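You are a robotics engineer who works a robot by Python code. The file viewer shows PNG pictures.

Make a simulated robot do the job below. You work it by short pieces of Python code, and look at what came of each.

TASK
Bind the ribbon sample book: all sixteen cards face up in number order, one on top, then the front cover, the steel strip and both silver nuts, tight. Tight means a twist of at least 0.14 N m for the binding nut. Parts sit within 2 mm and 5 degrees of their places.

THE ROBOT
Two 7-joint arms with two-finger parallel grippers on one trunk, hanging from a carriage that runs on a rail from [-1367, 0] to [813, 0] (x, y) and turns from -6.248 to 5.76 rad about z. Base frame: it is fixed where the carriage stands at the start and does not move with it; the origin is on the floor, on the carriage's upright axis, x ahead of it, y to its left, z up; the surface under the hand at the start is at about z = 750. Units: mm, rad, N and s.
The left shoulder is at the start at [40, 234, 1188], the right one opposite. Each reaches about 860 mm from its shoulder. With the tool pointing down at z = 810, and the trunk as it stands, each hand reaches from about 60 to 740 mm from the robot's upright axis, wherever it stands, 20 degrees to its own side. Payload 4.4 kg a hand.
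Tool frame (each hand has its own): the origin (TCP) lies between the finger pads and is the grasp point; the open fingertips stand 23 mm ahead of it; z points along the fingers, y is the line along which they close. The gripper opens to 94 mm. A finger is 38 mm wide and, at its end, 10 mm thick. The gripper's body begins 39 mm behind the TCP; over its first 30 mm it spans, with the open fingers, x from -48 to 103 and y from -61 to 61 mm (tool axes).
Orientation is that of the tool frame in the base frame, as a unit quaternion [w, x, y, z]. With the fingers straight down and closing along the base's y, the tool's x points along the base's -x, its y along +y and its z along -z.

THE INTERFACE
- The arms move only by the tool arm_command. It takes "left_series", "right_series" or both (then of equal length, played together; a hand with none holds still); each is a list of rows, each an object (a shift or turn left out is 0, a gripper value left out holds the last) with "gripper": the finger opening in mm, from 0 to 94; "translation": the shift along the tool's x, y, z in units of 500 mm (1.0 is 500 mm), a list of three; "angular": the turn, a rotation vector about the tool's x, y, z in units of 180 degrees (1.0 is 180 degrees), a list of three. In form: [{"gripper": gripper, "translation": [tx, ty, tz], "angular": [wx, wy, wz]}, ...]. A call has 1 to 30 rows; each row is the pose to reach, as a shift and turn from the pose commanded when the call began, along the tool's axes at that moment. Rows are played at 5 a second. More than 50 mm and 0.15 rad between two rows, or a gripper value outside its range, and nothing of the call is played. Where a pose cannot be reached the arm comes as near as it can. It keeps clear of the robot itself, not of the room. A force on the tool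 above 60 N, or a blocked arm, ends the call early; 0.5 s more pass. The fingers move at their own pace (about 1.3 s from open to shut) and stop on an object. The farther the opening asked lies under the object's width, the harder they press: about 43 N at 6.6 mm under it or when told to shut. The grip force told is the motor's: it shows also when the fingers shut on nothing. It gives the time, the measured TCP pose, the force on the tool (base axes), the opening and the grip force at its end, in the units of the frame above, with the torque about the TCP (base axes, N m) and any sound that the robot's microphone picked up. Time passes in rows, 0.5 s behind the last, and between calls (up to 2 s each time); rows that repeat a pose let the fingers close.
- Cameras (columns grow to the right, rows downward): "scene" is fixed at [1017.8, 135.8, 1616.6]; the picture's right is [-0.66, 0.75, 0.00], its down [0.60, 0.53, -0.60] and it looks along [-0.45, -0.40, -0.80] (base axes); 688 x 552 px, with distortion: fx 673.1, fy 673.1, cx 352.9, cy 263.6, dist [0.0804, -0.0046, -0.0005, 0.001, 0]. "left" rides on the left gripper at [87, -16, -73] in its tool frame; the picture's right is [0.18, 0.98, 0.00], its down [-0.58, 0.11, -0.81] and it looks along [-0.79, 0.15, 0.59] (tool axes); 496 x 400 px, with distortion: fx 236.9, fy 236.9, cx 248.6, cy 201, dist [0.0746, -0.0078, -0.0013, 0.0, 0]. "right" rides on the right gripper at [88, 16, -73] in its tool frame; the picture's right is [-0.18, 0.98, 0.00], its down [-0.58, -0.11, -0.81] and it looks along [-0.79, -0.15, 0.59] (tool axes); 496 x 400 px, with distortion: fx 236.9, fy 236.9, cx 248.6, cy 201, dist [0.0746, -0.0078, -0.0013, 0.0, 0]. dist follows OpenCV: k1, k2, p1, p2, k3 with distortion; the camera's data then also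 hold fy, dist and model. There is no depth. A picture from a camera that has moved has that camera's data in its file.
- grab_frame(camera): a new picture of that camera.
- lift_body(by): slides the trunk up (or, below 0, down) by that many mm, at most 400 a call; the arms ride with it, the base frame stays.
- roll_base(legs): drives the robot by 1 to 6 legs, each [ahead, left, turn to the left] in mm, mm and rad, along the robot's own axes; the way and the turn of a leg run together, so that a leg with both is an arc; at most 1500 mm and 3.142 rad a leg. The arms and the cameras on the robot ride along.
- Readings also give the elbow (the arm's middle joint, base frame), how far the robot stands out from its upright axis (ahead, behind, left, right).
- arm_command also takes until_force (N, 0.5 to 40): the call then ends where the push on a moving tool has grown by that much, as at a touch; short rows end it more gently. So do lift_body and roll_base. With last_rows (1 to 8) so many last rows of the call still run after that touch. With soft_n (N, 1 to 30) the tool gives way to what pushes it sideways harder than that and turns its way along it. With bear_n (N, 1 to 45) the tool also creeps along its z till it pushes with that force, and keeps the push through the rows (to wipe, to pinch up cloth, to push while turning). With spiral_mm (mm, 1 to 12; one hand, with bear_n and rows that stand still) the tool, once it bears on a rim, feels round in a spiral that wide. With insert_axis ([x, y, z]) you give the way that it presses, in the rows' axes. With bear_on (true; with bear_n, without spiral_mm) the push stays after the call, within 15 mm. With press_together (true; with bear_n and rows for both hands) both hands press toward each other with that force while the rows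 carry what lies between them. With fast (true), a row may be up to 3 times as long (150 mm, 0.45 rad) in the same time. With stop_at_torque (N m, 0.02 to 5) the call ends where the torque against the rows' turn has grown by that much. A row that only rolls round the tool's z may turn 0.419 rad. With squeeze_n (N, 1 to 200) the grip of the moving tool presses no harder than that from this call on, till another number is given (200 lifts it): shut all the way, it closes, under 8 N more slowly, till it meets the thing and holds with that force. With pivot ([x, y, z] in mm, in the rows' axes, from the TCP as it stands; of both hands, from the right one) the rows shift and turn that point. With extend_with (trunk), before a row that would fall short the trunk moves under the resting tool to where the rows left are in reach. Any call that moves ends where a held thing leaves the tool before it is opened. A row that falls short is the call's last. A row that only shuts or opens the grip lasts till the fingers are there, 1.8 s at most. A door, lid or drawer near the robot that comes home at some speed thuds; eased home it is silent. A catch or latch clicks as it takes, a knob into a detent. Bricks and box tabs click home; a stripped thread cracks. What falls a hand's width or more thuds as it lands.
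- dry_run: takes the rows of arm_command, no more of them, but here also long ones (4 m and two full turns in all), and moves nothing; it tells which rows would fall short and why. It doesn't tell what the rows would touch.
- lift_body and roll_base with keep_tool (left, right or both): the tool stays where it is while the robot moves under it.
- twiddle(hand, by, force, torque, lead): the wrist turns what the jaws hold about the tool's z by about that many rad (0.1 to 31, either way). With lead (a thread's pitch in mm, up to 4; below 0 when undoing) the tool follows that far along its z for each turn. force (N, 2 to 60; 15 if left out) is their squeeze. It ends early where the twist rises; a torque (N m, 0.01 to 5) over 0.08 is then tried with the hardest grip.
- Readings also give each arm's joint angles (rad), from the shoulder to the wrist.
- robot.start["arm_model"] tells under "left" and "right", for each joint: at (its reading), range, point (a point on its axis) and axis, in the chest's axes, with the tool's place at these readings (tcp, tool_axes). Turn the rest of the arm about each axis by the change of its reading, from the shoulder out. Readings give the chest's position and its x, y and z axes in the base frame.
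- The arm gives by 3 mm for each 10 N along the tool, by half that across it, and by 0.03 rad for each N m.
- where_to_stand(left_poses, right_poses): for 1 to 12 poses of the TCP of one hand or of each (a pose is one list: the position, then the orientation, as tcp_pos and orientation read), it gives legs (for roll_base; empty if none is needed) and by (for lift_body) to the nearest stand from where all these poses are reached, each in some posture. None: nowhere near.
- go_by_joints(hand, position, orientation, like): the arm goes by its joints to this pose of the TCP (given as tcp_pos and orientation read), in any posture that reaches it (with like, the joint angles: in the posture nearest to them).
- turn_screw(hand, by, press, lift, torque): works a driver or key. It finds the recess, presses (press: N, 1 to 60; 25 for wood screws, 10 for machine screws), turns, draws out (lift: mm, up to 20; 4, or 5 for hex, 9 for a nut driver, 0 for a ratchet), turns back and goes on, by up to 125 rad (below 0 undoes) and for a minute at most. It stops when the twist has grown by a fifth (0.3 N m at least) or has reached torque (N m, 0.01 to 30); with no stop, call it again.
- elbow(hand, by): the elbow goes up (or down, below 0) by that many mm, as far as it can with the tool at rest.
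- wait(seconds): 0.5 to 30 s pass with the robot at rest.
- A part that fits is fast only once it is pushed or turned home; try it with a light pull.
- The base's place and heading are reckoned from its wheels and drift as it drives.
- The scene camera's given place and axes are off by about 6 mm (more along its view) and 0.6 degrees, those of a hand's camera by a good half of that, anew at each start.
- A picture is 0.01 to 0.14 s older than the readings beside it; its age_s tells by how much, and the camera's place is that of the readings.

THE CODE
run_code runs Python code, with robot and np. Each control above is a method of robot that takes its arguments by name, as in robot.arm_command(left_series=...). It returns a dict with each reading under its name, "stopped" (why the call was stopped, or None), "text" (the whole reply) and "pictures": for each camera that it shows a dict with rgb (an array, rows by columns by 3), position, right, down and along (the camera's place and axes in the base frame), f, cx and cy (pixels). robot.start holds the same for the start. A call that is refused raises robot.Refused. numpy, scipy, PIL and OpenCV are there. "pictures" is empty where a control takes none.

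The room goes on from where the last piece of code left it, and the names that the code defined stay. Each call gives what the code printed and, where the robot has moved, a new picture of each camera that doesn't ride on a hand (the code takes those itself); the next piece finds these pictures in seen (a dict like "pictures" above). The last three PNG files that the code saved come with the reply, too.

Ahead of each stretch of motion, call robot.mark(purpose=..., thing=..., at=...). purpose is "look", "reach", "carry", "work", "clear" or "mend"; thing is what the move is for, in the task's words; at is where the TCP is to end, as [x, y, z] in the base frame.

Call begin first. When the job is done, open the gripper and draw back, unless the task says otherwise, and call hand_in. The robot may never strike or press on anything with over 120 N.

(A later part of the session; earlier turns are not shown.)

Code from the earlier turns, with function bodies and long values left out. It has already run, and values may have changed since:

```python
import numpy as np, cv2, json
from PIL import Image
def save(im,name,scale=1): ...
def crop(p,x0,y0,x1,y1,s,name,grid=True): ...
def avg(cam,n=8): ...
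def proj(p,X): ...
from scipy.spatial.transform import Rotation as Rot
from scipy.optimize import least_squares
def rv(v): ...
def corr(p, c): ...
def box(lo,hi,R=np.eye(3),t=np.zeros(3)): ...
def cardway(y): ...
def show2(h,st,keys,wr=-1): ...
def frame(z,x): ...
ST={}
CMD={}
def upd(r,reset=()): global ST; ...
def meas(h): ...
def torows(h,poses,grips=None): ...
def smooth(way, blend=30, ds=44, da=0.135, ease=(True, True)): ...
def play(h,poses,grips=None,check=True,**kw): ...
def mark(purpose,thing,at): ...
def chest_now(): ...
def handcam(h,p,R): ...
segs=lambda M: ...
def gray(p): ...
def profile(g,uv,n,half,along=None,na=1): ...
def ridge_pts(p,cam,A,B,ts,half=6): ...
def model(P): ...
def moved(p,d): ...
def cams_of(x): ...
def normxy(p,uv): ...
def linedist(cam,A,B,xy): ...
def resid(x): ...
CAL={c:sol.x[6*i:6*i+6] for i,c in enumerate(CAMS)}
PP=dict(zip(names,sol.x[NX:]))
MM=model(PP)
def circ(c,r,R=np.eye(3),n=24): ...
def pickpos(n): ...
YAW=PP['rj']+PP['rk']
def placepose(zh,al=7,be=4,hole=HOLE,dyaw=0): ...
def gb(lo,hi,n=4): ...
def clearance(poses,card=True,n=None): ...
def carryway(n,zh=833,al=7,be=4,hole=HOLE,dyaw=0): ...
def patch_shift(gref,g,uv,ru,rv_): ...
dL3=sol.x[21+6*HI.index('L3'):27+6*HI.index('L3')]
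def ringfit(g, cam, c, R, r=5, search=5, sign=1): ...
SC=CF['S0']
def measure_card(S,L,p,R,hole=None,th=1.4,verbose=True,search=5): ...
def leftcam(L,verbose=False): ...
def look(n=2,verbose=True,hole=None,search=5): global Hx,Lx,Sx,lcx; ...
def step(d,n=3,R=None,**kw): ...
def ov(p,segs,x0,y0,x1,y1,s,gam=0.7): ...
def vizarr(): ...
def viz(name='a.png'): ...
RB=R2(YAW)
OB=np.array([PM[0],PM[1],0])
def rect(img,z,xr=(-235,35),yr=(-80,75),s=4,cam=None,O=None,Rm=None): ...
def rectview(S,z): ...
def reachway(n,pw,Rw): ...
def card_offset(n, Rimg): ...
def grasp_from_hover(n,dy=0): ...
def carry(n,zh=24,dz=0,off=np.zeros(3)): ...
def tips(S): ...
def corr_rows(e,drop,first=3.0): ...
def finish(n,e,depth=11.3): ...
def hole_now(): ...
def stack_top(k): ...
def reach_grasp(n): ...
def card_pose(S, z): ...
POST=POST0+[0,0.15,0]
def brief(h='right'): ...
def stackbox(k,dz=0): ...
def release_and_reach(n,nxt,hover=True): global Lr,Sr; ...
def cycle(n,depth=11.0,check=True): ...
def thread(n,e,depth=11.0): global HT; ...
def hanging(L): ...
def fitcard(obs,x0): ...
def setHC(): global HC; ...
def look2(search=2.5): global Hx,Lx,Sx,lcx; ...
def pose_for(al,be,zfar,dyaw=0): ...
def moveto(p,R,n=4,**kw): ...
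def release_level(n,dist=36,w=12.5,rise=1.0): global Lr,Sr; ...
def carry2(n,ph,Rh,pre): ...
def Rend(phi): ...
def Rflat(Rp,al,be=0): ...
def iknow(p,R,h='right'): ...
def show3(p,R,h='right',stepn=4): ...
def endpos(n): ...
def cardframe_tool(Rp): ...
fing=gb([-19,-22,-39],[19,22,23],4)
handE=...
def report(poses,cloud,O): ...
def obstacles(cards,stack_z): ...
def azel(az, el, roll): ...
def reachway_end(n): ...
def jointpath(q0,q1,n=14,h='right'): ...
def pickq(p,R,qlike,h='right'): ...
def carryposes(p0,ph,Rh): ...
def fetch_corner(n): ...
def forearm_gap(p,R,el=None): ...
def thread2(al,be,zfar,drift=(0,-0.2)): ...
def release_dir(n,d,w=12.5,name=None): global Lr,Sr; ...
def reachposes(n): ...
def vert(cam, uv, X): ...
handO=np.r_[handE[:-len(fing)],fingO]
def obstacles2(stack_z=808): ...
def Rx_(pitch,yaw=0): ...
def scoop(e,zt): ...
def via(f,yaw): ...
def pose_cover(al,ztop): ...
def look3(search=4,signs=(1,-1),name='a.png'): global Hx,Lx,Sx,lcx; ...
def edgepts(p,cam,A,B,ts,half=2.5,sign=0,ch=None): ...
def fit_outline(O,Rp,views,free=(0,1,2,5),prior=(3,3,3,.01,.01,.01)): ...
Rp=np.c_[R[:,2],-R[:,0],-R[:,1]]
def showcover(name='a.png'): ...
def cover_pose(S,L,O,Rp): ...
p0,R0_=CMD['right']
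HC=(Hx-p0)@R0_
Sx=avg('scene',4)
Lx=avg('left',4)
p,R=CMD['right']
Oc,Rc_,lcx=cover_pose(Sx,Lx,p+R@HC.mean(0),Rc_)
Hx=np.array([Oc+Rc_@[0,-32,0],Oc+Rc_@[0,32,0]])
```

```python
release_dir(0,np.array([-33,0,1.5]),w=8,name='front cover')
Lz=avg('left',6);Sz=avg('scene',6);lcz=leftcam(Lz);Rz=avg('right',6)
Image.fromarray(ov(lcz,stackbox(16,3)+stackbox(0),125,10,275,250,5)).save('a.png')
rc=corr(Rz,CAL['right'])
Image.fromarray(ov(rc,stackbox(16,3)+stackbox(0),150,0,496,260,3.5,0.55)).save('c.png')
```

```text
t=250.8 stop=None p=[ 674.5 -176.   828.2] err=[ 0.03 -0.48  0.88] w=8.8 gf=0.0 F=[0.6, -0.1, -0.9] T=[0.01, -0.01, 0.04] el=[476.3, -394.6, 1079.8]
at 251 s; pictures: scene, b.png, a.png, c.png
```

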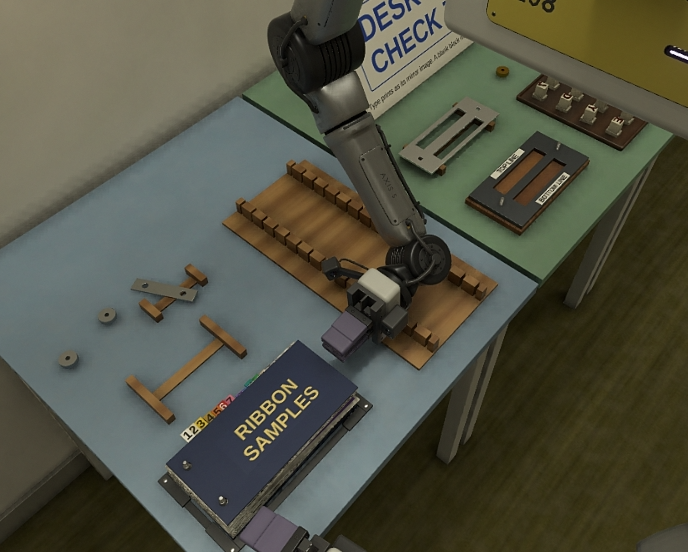

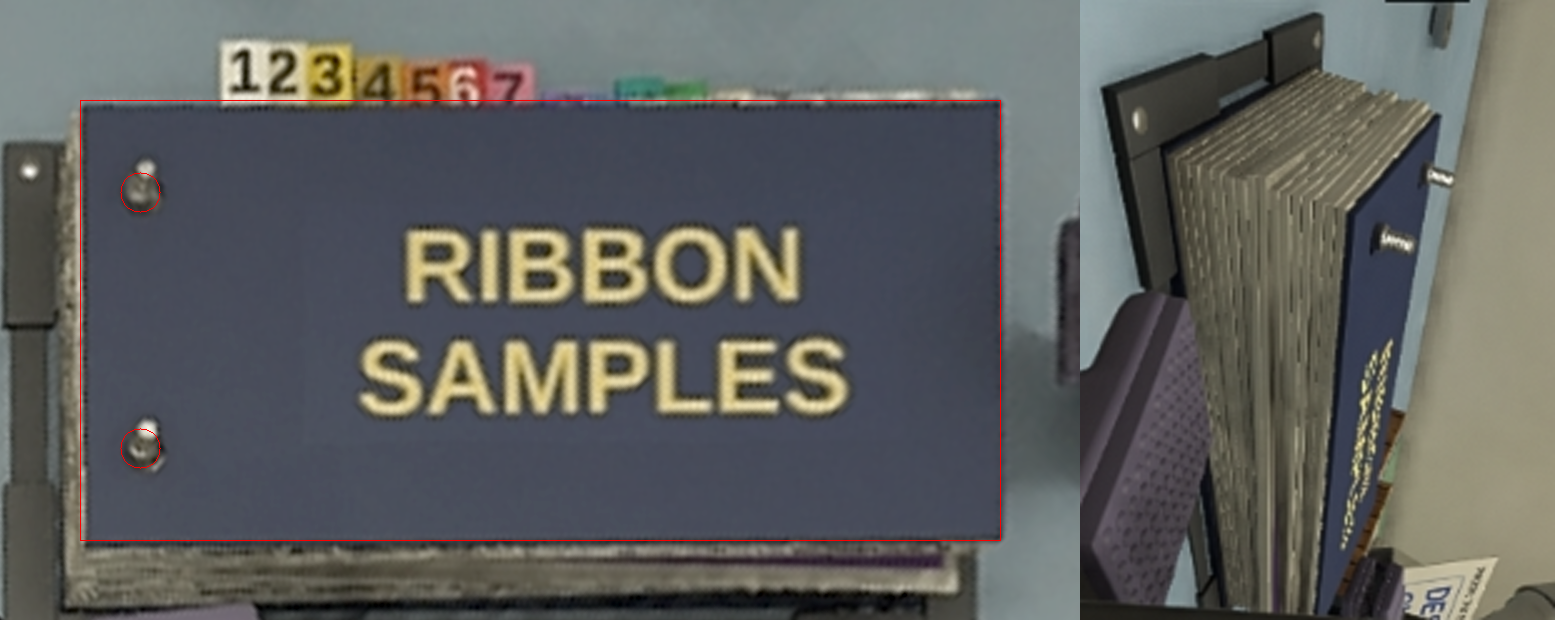

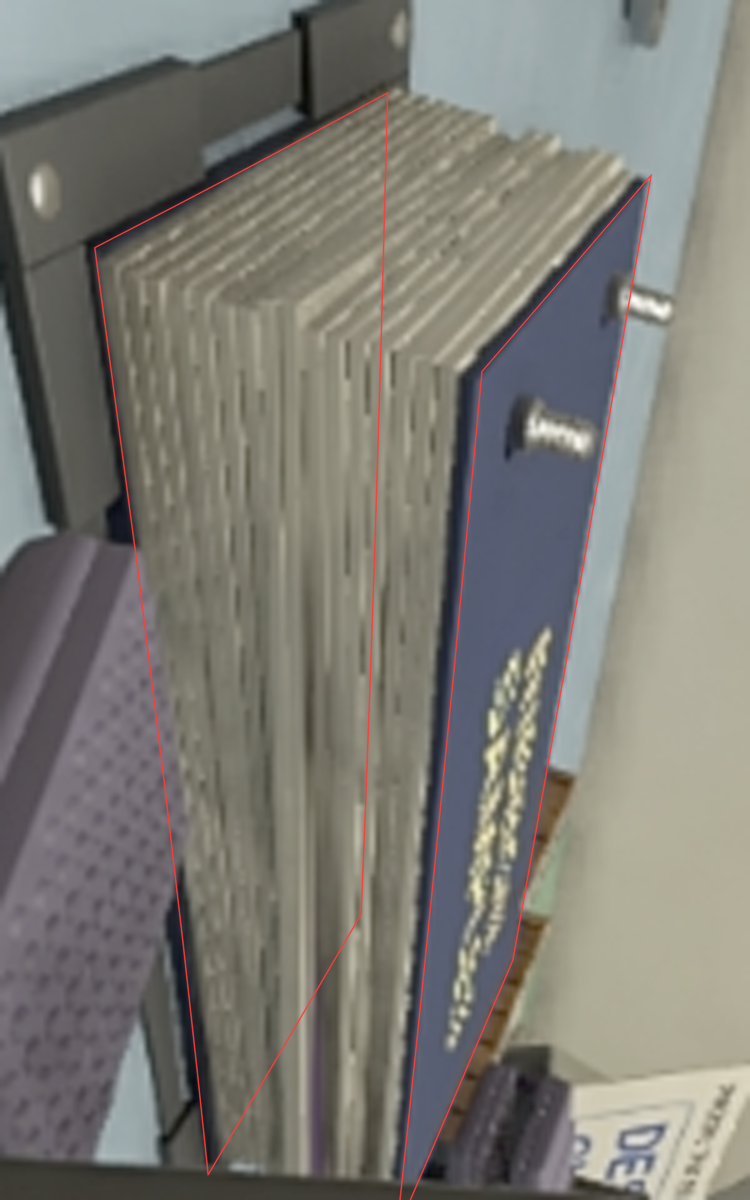

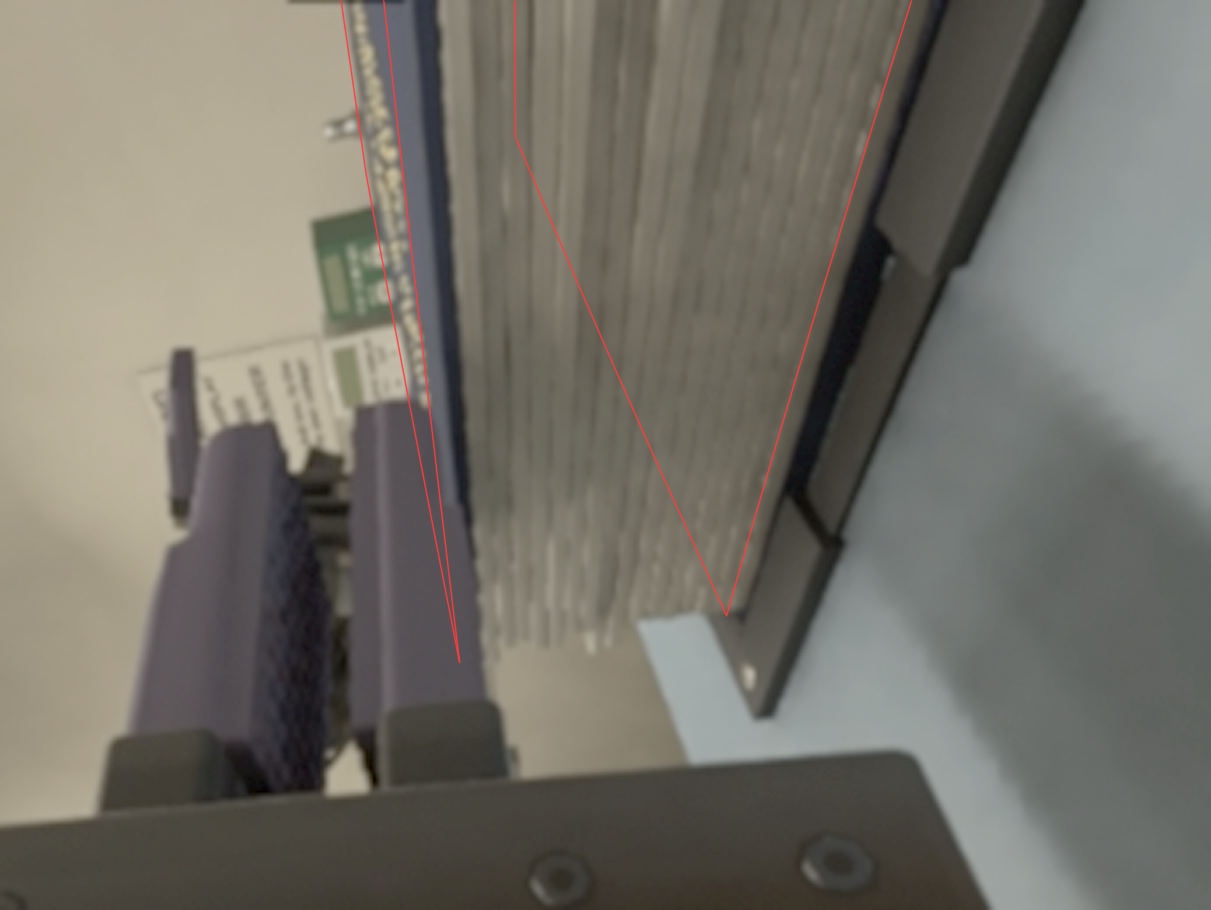

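```python
def bk(x,y,z): return OB+RB@[x,y,0]+[0,0,z]
RsqR=RB@frame([0,0,-1],[0,-1,0]);RsqL=RB@frame([0,0,-1],[0,1,0])
pR=bk(-202,-103,776.5);pLq=bk(-197,90,787)
pw,Rw=CMD['right'];wR=[(pw+[-2,-15,25],Rx_(22,YAW)),(np.array([705,-268,868]),Rx_(75,YAW)),(pR+[0,0,60],RsqR),(pR+[0,0,12],RsqR)]
pl0,Rl0=CMD['left'];wl=Rot.from_matrix(Rl0.T@RsqL).as_rotvec()
wL=[(pl0+[-35,-5,12],Rl0@rv(wl*0.2)),(pLq+[25,8,75],Rl0@rv(wl*0.9)),(pLq+[0,0,45],RsqL),(pLq,RsqL)]
PR_,_=smooth([CMD['right']]+wR,20);PL_,_=smooth([CMD['left']]+wL,20);print(len(PR_),len(PL_))
def pad(a,b):
    n=max(len(a),len(b));return a+[a[-1]]*(n-len(a)),b+[b[-1]]*(n-len(b))
PR_,PL_=pad(PR_,PL_)
O=obstacles2(811);O.pop('left');O['cover']=(np.array([746,-386,750]),np.array([900,-296,767]));O['stack']=(np.array([707,-238,750]),np.array([941,-115,811]));O['tabs']=(np.array([707,-253,750]),np.array([907,-230,808]))
fingC=gb([-19,-19,-39],[19,19,23],4);handC=np.r_[handE[:-len(fing)],fingC];handLf=handO*[1,-1,1]
report(PR_,handC,O);print();report(PL_[:8],handLf,O);report(PL_[8:],handC*[1,-1,1],O)
PR2=PR_+[(bk(-202,-89,776.5),RsqR),(bk(-202,-73,792),RsqR)];PL2=PL_+[(bk(-197,74,787),RsqL)]*2
print(robot.dry_run(right_series=torows('right',PR2),left_series=torows('left',PL2))['text'])
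```

```text
15 18
[ 674. -178.  831.] [ 0.99 -0.   -0.12] [('comb1', 9), ('stack', 12)] 786.0
[ 674. -182.  838.] [ 0.98 -0.   -0.21] [('stack', 15), ('comb1', 24)] 797.0
[ 673. -189.  849.] [ 0.94 -0.01 -0.33] [('stack', 22), ('tabs', 33)] 815.0
[ 676. -198.  854.] [ 0.89 -0.01 -0.46] [('stack', 25), ('tabs', 30)] 826.0
[ 680. -209.  856.] [ 0.82 -0.01 -0.57] [('stack', 25), ('tabs', 27)] 827.0
[ 685. -220.  858.] [ 0.74 -0.   -0.67] [('stack', 25), ('tabs', 27)] 829.0
[ 690. -231.  861.] [ 0.64 -0.   -0.77] [('stack', 26), ('tabs', 29)] 831.0
[ 694. -243.  863.] [ 0.54 -0.   -0.84] [('stack', 28), ('tabs', 30)] 833.0
[ 699. -254.  865.] [ 0.42 -0.   -0.91] [('stack', 30), ('tabs', 32)] 836.0
[ 704. -265.  867.] [ 0.3  -0.   -0.96] [('stack', 33), ('tabs', 35)] 839.0
[ 711. -272.  857.] [ 0.17 -0.   -0.99] [('tabs', 25), ('stack', 26)] 831.0
[ 719. -276.  841.] [ 0.04 -0.   -1.  ] [('tabs', 11), ('stack', 21)] 817.0
[ 722. -278.  814.] [ 0.  0. -1.] [('tabs', 6), ('stack', 21)] 791.0
[ 722. -278.  796.] [ 0.  0. -1.] [('tabs', 6), ('cover', 8)] 773.0
[ 722. -278.  788.] [ 0.  0. -1.] [('cover', 5), ('tabs', 6)] 766.0
[ 722. -278.  788.] [ 0.  0. -1.] [('cover', 5), ('tabs', 6)] 766.0
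[ 722. -278.  788.] [ 0.  0. -1.] [('cover', 5), ('tabs', 6)] 766.0
[ 722. -278.  788.] [ 0.  0. -1.] [('cover', 5), ('tabs', 6)] 766.0

[921. -39. 854.] [ 0.14 -0.95 -0.28] [('stack', 65), ('p2', 92)] 788.0
[913. -40. 857.] [ 0.17 -0.93 -0.33] [('stack', 65), ('p2', 94)] 790.0
[901. -41. 861.] [ 0.23 -0.89 -0.4 ] [('stack', 65), ('p2', 95)] 794.0
[888. -44. 865.] [ 0.27 -0.84 -0.48] [('stack', 64), ('p2', 94)] 797.0
[875. -47. 865.] [ 0.3  -0.78 -0.55] [('stack', 62), ('p2', 90)] 798.0
[861. -50. 864.] [ 0.32 -0.71 -0.62] [('stack', 59), ('p2', 87)] 799.0
[847. -54. 864.] [ 0.33 -0.64 -0.69] [('stack', 56), ('p2', 86)] 801.0
[833. -57. 864.] [ 0.33 -0.57 -0.76] [('stack', 53), ('p2', 85)] 804.0
[820. -60. 863.] [ 0.31 -0.49 -0.82] [('stack', 46), ('p2', 105)] 830.0
[806. -64. 863.] [ 0.29 -0.4  -0.87] [('stack', 43), ('p2', 114)] 830.0
[792. -67. 863.] [ 0.25 -0.32 -0.91] [('stack', 41), ('p2', 124)] 831.0
[778. -71. 863.] [ 0.21 -0.24 -0.95] [('stack', 38), ('p2', 135)] 832.0
[765. -74. 862.] [ 0.15 -0.16 -0.97] [('stack', 36), ('tabs', 136)] 834.0
[750. -78. 858.] [ 0.09 -0.09 -0.99] [('stack', 30), ('tabs', 133)] 832.0
[734. -83. 839.] [ 0.03 -0.02 -1.  ] [('stack', 13), ('tabs', 123)] 815.0
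[728. -85. 812.] [ 0. -0. -1.] [('stack', 11), ('tabs', 106)] 789.0
[728. -85. 794.] [ 0.  0. -1.] [('stack', 11), ('tabs', 100)] 771.0
[728. -85. 787.] [ 0.  0. -1.] [('stack', 11), ('tabs', 99)] 764.0
left hand would fall short: row 7, 8, 9, 10, 11, 12, 13, 14, 15, 16, 17, 18, 19, 20 (row 7: joint 5, 7 at its end (1 is at the shoulder); short by 14.0 mm and 0.157 rad; another posture of the arm reaches the last pose; with extend_with the robot looks for a place from which the rows are in reach)
at 251 s; pictures: scene
```

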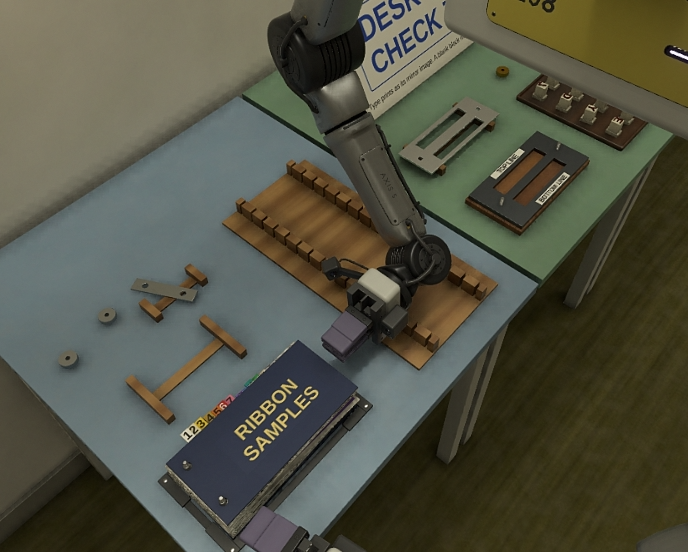

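```python
print(ST['left_joint angles'])
pLh=pLq+[10,15,75]
show3(pLh,RsqL,'left',4);show3(bk(-197,74,787),RsqL,'left',4)
q0=np.array(ST['left_joint angles'])
```

```text
[0.463, 0.202, -1.145, 0.911, 2.419, -0.707, 2.569]
pose [738. -70. 862.]
    -1 -35 [-0.25 -0.33 -0.55  1.57 -0.41 -1.52 -1.07] [ 461.   98. 1070.]
    -1 -15 [-0.11 -0.15 -0.78  1.57 -0.18 -1.59 -0.82] [ 505.  158. 1047.]
    -1 5 [ 0.07 -0.   -1.03  1.57  0.06 -1.61 -0.56] [ 565.  207. 1043.]
    -1 25 [ 0.28  0.09 -1.3   1.57  0.3  -1.56 -0.3 ] [ 635.  239. 1057.]
    -1 45 [ 0.51  0.12 -1.59  1.57  0.51 -1.46 -0.06] [ 706.  249. 1087.]
    -1 65 [ 0.74  0.08 -1.87  1.57  0.71 -1.31  0.16] [ 768.  237. 1131.]
    -1 85 [ 0.95 -0.02 -2.14  1.57  0.87 -1.12  0.36] [ 816.  205. 1183.]
    -1 105 [ 1.13 -0.16 -2.39  1.57  1.   -0.91  0.54] [ 843.  155. 1237.]
    1 -35 [-0.25 -0.33 -0.55  1.57  2.73  1.52  2.07] [ 461.   98. 1070.]
    1 75 [ 0.85  0.04 -2.01  1.57 -2.35  1.22 -2.88] [ 795.  223. 1157.]
    1 95 [ 1.04 -0.08 -2.27  1.57 -2.2   1.02 -2.69] [ 832.  182. 1210.]
    1 115 [ 1.2  -0.25 -2.51  1.57 -2.08  0.8  -2.52] [ 847.  126. 1262.]
pose [ 728. -101.  787.]
    -1 -35 [-0.16 -0.35 -0.56  1.22 -0.4  -1.28 -0.93] [ 493.   92. 1069.]
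    -1 -15 [-0.04 -0.2  -0.82  1.22 -0.17 -1.34 -0.72] [ 529.  137. 1052.]
    -1 5 [ 0.11 -0.09 -1.09  1.22  0.06 -1.36 -0.5 ] [ 578.  172. 1049.]
    -1 25 [ 0.29 -0.03 -1.38  1.22  0.29 -1.32 -0.29] [ 634.  192. 1059.]
    -1 45 [ 0.47 -0.02 -1.67  1.22  0.5  -1.24 -0.08] [ 690.  196. 1081.]
    -1 65 [ 0.65 -0.07 -1.96  1.22  0.71 -1.12  0.11] [ 739.  182. 1113.]
    -1 85 [ 0.82 -0.16 -2.23  1.22  0.9  -0.96  0.28] [ 776.  152. 1151.]
    -1 105 [ 0.95 -0.3  -2.5   1.22  1.08 -0.79  0.43] [ 795.  110. 1190.]
    1 -35 [-0.16 -0.35 -0.56  1.22  2.75  1.28  2.21] [ 493.   92. 1069.]
    1 80 [ 0.78 -0.14 -2.16  1.22 -2.29  1.   -2.91] [ 768.  160. 1141.]
    1 100 [ 0.92 -0.26 -2.43  1.22 -2.11  0.83 -2.75] [ 792.  121. 1180.]
at 251 s; pictures: none, as the robot has not moved
```

```python
ro=np.radians(68);RsqL=RB@frame([0,-1,0],[np.cos(ro),0,np.sin(ro)]);print(RsqL.round(2))
TIPL=np.array([0,-52,23.])
def leftpose(gap): return bk(-192,55+gap,794.3)-RsqL@TIPL
pLq=leftpose(13);print(pLq)
wL=[(pl0+[-60,0,0],Rl0),(pLq+[25,8,8],RsqL),(pLq,RsqL)]
PR_,_=smooth([CMD['right']]+wR,20);PL_,_=smooth([CMD['left']]+wL,25);print(len(PR_),len(PL_));PR_,PL_=pad(PR_,PL_)
handLf=np.r_[handE[:-len(fing)]*[1,-1,1],gb([-19,-57,-2],[19,-47,23],3),gb([-19,-62,-39],[19,-47,-2],3),gb([-19,47,-39],[19,62,23],3)]
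report(PL_,handLf,O)
from scipy.spatial.distance import cdist
print([round(cdist(handC@a[1].T+a[0],handLf@b[1].T+b[0]).min()) for a,b in zip(PR_,PL_)])
PR2=PR_+[(bk(-202,-89,776.5),RsqR),(bk(-202,-73,792),RsqR)];PL2=PL_+[(leftpose(0),RsqL)]*2
print(robot.dry_run(right_series=torows('right',PR2),left_series=torows('left',PL2))['text'])
```

```text
[[ 0.37 -0.93 -0.01]
 [-0.    0.01 -1.  ]
 [ 0.93  0.37  0.  ]]
[684.63 -83.79 813.78]
15 14
[911. -38. 853.] [ 0.12 -0.96 -0.26] [('stack', 65), ('p2', 93)] 791.0
[884. -38. 853.] [ 0.12 -0.96 -0.26] [('stack', 65), ('p2', 96)] 791.0
[853. -41. 850.] [ 0.12 -0.96 -0.24] [('stack', 62), ('p2', 100)] 788.0
[836. -45. 847.] [ 0.12 -0.97 -0.2 ] [('stack', 57), ('p2', 100)] 784.0
[820. -49. 844.] [ 0.11 -0.98 -0.17] [('stack', 52), ('p2', 101)] 781.0
[804. -53. 841.] [ 0.11 -0.98 -0.14] [('stack', 47), ('p2', 104)] 778.0
[787. -57. 837.] [ 0.09 -0.99 -0.11] [('stack', 42), ('p2', 108)] 776.0
[771. -61. 834.] [ 0.08 -0.99 -0.08] [('stack', 37), ('p2', 115)] 776.0
[754. -65. 831.] [ 0.06 -1.   -0.06] [('stack', 31), ('p2', 123)] 773.0
[738. -69. 828.] [ 0.04 -1.   -0.03] [('stack', 26), ('comb1', 120)] 769.0
[723. -73. 824.] [ 0.02 -1.   -0.02] [('stack', 20), ('comb1', 100)] 765.0
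[707. -77. 821.] [-0. -1. -0.] [('stack', 15), ('comb1', 81)] 762.0
[691. -82. 816.] [-0.01 -1.    0.  ] [('stack', 10), ('comb1', 64)] 757.0
[685. -84. 814.] [-0.01 -1.    0.  ] [('stack', 8), ('comb1', 58)] 755.0
[685. -84. 814.] [-0.01 -1.    0.  ] [('stack', 8), ('comb1', 58)] 755.0
[218, 194, 163, 145, 132, 126, 116, 115, 118, 125, 129, 134, 131, 125, 124]
every row is in reach
at 251 s; pictures: scene
```

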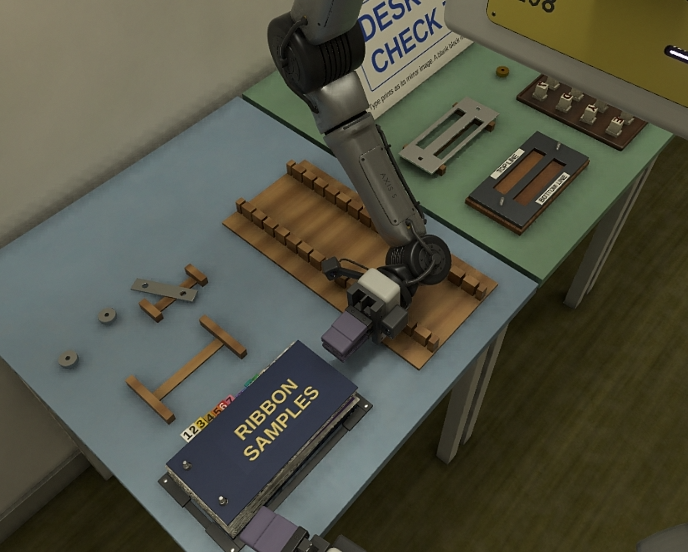

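```python
def play2(PRs,PLs,gR=None,gL=None,check=True,**kw):
    a=dict(right_series=torows('right',PRs,gR),left_series=torows('left',PLs,gL))
    if check:
        d=robot.dry_run(**a);assert d['text'].startswith('every row'),d['text']
    r=upd(robot.arm_command(**a,**kw));CMD['right']=(np.array(PRs[-1][0]),PRs[-1][1]);CMD['left']=(np.array(PLs[-1][0]),PLs[-1][1])
    if r['stopped']:CMD['right']=meas('right');CMD['left']=meas('left')
    return r
mark('reach','cards',pR)
r=play2(PR_,PL_);brief();brief('left')
Rq1=avg('right',4);Lq1=avg('left',4);Sq1=avg('scene',4)
def booklines():
    sg=stackbox(16,2.8)+stackbox(0)+[[bk(-215,y,755.9),bk(-215,y,809.8)] for y in(-55,55)]
    sg+=[[bk(-202.5,-55,758.9),bk(-202.5,-70.2,758.9),bk(-215,-70.2,758.9),bk(-215,-55,758.9)]]
    sg+=[circ(MM[k],2) for k in('j1','j2')]
    return sg
Image.fromarray(ov(corr(Rq1,CAL['right']),booklines(),100,0,420,250,3.6,0.55)).save('a.png')
Image.fromarray(ov(corr(Lq1,CAL['left']+dL3),booklines(),0,0,400,260,3.2,0.6)).save('b.png')
```

```text
t=254.2 stop=None p=[ 720.4 -279.2  790.3] err=[-1.25 -1.18  1.8 ] w=8.8 gf=0.0 F=[-0.8, -0.1, -0.6] T=[0.01, 0.02, -0.02] el=[587.1, -497.1, 1153.2] 
t=254.2 stop=None p=[683.8 -85.1 816.1] err=[-0.83 -1.31  2.32] w=93.9 gf=0.0 F=[0.1, 0.1, -0.5] T=[-0.01, -0.02, 0.01] el=[522.4, 258.4, 1035.8]
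at 254 s; pictures: scene, a.png, b.png
```

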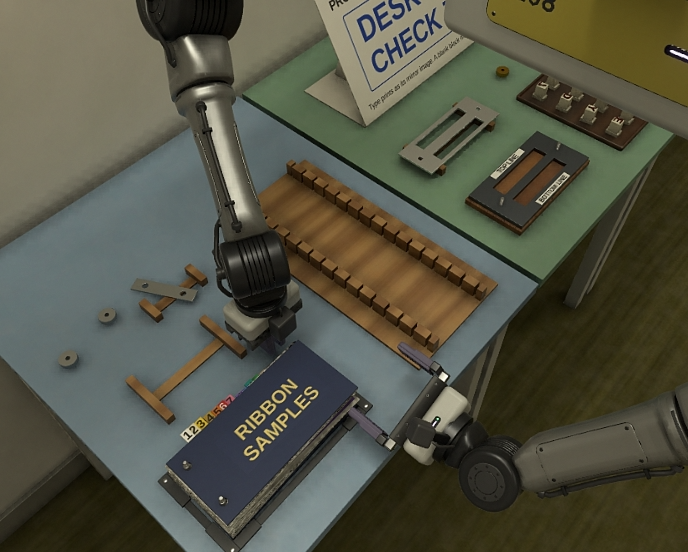

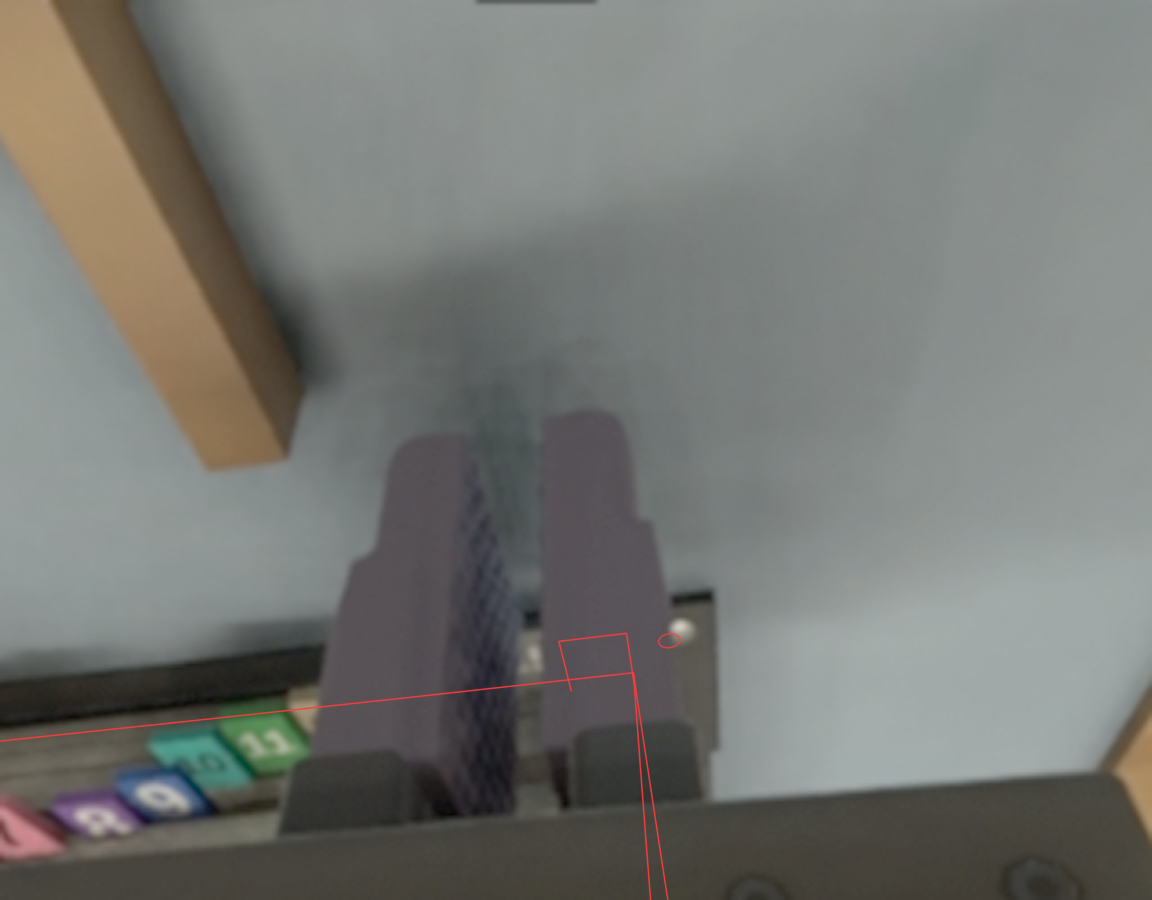

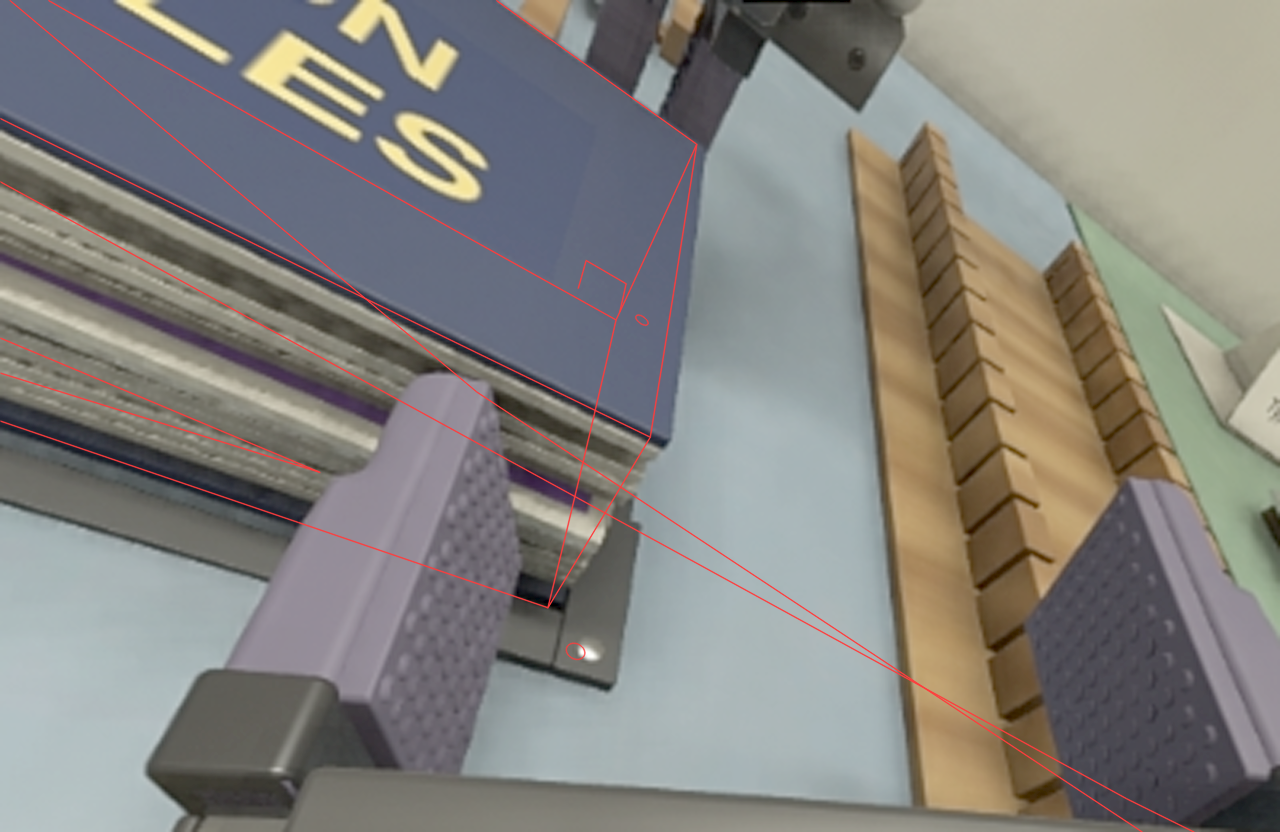

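```python
import inspect
print(CMD)
print(brief('right')); print(brief('left'))
```

```text
{'left': (array([684.63, -83.79, 813.78]), array([[ 0.37, -0.93, -0.01],
       [-0.  ,  0.01, -1.  ],
       [ 0.93,  0.37,  0.  ]])), 'right': (array([ 721.65, -278.02,  788.5 ]), array([[-0.01, -1.  ,  0.  ],
       [-1.  ,  0.01,  0.  ],
       [ 0.  ,  0.  , -1.  ]]))}
t=254.2 stop=None p=[ 720.4 -279.2  790.3] err=[-1.25 -1.18  1.8 ] w=8.8 gf=0.0 F=[-0.8, -0.1, -0.6] T=[0.01, 0.02, -0.02] el=[587.1, -497.1, 1153.2] 
None
t=254.2 stop=None p=[683.8 -85.1 816.1] err=[-0.83 -1.31  2.32] w=93.9 gf=0.0 F=[0.1, 0.1, -0.5] T=[-0.01, -0.02, 0.01] el=[522.4, 258.4, 1035.8] 
None
at 254 s; pictures: none, as the robot has not moved
```

```python
Sq=avg('scene',8);Rq_=avg('right',8);Lq_=avg('left',8)
save(Sq['rgb'],'s.png',1.5)
Rc=corr(Rq_,CAL['right']);Lc=corr(Lq_,CAL['left']+dL3)
save(ov(Rc,booklines(),0,0,496,400,2.5),'r.png') if False else None
Image.fromarray(ov(Rc,booklines(),0,0,496,400,3)).save('r.png')
Image.fromarray(ov(Lc,booklines(),0,0,496,400,3)).save('l.png')
print(MM.keys(), PP if len(str(PP))<1500 else PP.keys())
print(TIPL, OB, RB)
```

```text
dict_keys(['a15', 'b15', 'a11', 'b11', 'a5', 'b5', 'a9', 'b9', 'a10', 'b10', 'a1', 'b1', 'a13', 'b13', 'a2', 'b2', 'a3', 'b3', 'a4', 'b4', 'a6', 'b6', 'a8', 'b8', 'a12', 'b12', 'a16', 'b16', 'a14', 'b14', 'a7', 'b7', 'c7lo', 'c7h1', 'c7h2', 'j1', 'j2', 'j3', 'j4', 'k4', 'k3', 'k1', 'k2', 'p1b', 'p1t', 'p2b', 'p2t', 'cv4', 'cv3', 'cv1', 'cv2', 'h1', 'h2', 'n1', 'n2', 'c15h1', 'c15h2', 'c11h1', 'c11h2', 'c5h1', 'c5h2', 'c9h1', 'c9h2', 'c10h1', 'c10h2', 'c1h1', 'c1h2', 'c13h1', 'c13h2', 'c2h1', 'c2h2', 'c3h1', 'c3h2', 'c4h1', 'c4h2', 'c6h1', 'c6h2', 'c8h1', 'c8h2', 'c12h1', 'c12h2', 'c16h1', 'c16h2', 'c14h1', 'c14h2', 'p1s', 'p2s'])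 {'ax': np.float64(621.9834146383425), 'ay': np.float64(-495.64023238462477), 'az': np.float64(866.1381591913048), 'pitch': np.float64(26.04292715402766), 'ra': np.float64(-0.004566387688400606), 'Lc': np.float64(229.66021470994022), 'Wc': np.float64(110.01523579952674), 'jx': np.float64(824.4704695870606), 'jy': np.float64(-175.1545743794715), 'jz': np.float64(755.3407837307931), 'jl': np.float64(245.6546255635523), 'jw': np.float64(125.9034808499207), 'rj': np.float64(-0.004570739856123717), 'kl': np.float64(229.74114203912958), 'kw': np.float64(109.99772187067863), 'kz': np.float64(755.9054964745196), 'px': np.float64(99.99302160053968), 'pd': np.float64(63.99388651930514), 'ph': np.float64(66.48524495942398), 'cx': np.float64(823.3900895060814), 'cy': np.float64(-341.3235465918926), 'cz': np.float64(769.435628230036), 'rc': np.float64(-0.003317079409834848), 'n1x': np.float64(924.5360056524476), 'n1y': np.float64(-478.59145995780193), 'n2x': np.float64(844.7148127868045), 'n2y': np.float64(-497.7113819120638), 'nz': np.float64(761.4907028129637), 'ps': np.float64(56.45258459180724), 'kx': np.float64(-0.18358340379718988), 'ky': np.float64(-0.49713879234510433), 'rk': np.float64(-0.0016103203903795778)}
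[  0. -52.  23.] [ 924.28 -176.27    0.  ] [[ 1.    0.01  0.  ]
 [-0.01  1.   -0.  ]
 [-0.    0.    1.  ]]
at 254 s; pictures: s.png, r.png, l.png
```

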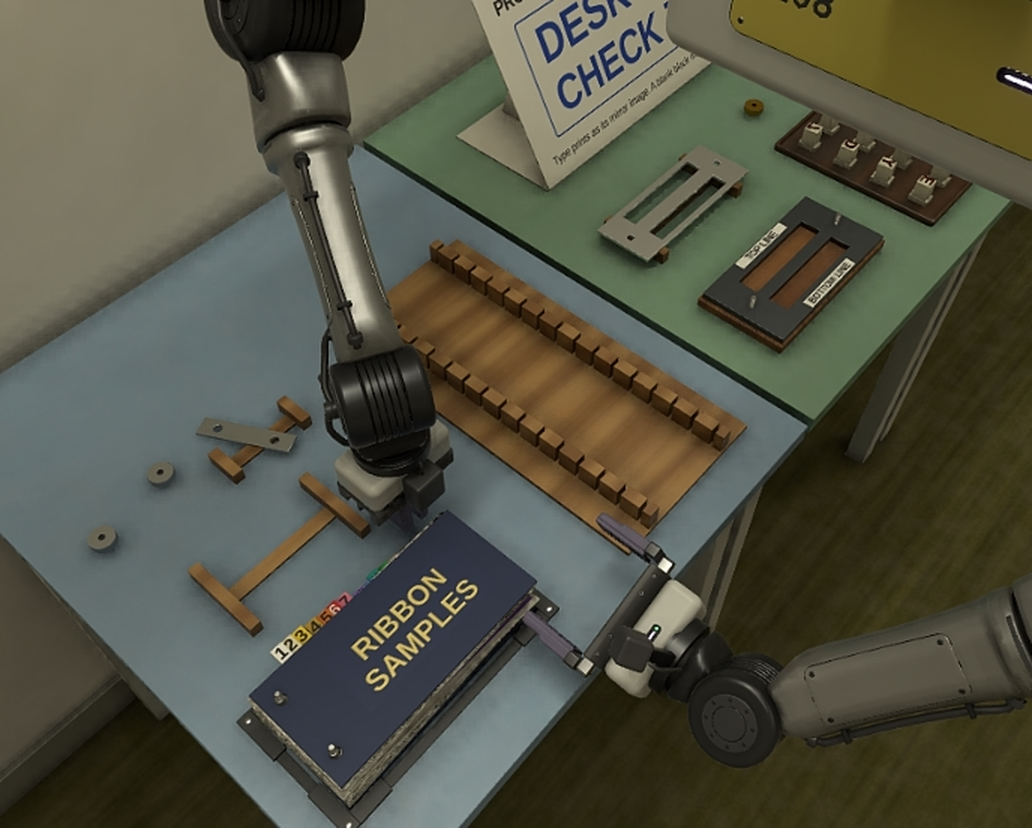

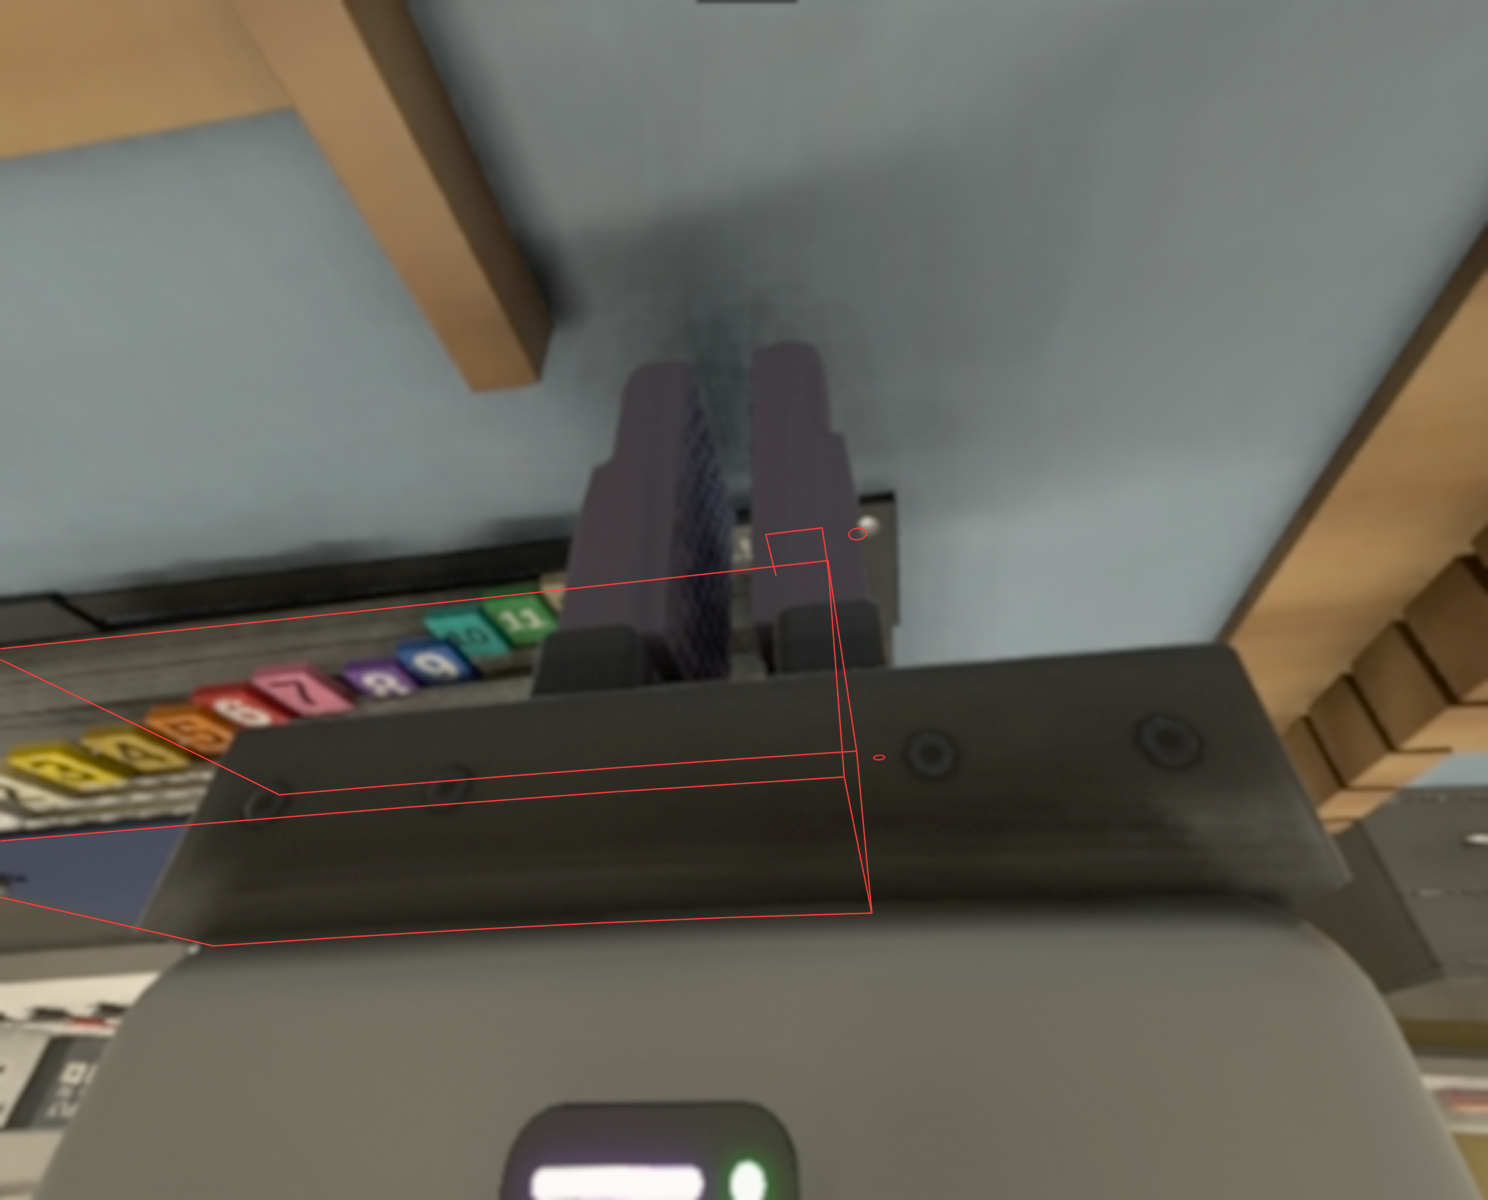

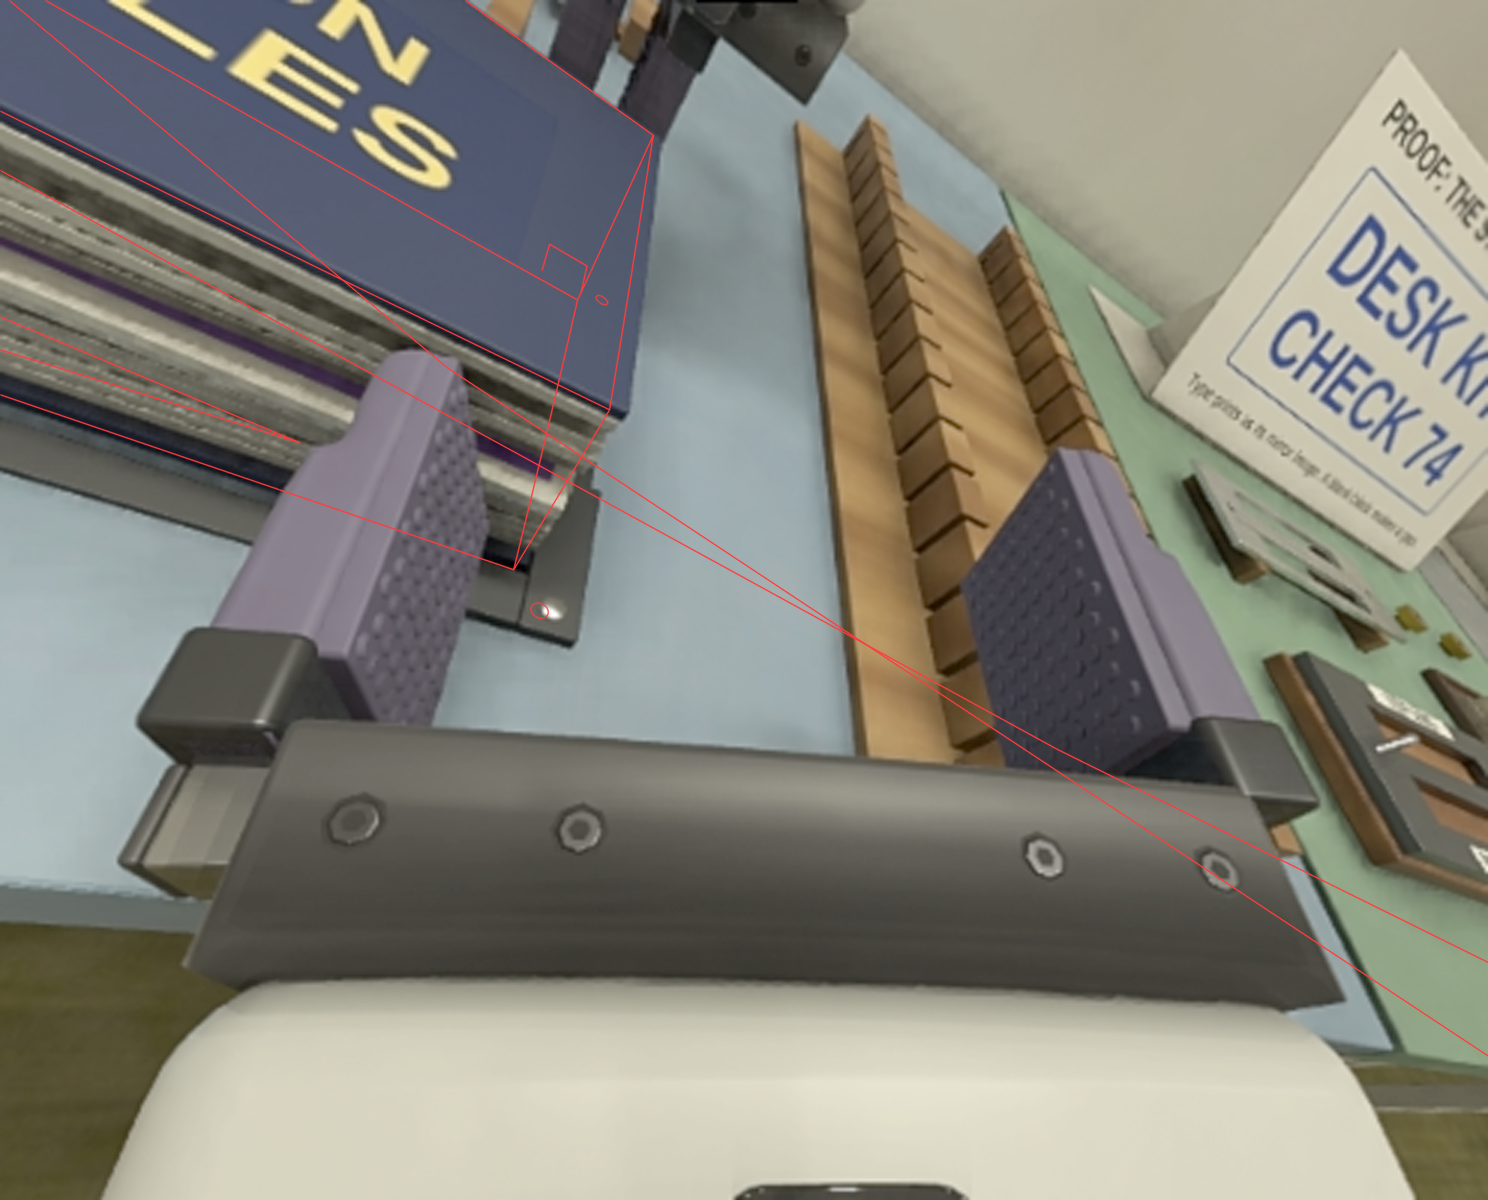

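```python
print({k:MM[k] for k in('j1','j2','j3','j4','k1','k2','k3','k4')})
print([ (k,RB.T@(MM[k]-OB)) for k in('j1','j2','k1','k2','k3','k4')])
crop(Rq_,230,140,330,220,12,'r1.png')
crop(Rq_,0,180,200,320,7,'r2.png')
crop(Lq_,110,90,230,230,8,'l1.png')
```

```text
{'j1': array([ 701.36, -237.54,  755.34]), 'j2': array([ 701.93, -111.64,  755.34]), 'j3': array([ 947.01, -238.67,  755.34]), 'j4': array([ 947.58, -112.76,  755.34]), 'k1': array([ 938.82, -231.36,  755.91]), 'k2': array([ 939.5 , -121.36,  755.91]), 'k3': array([ 709.76, -119.94,  755.91]), 'k4': array([ 709.08, -229.94,  755.91])}
[('j1', array([-222.54,  -62.65,  755.34])), ('j2', array([-222.74,   63.25,  755.34])), ('k1', array([ 14.88, -55.  , 755.91])), ('k2', array([ 14.88,  55.  , 755.91])), ('k3', array([-214.86,   55.  ,  755.91])), ('k4', array([-214.86,  -55.  ,  755.91]))]
at 254 s; pictures: r1.png, r2.png, l1.png
```

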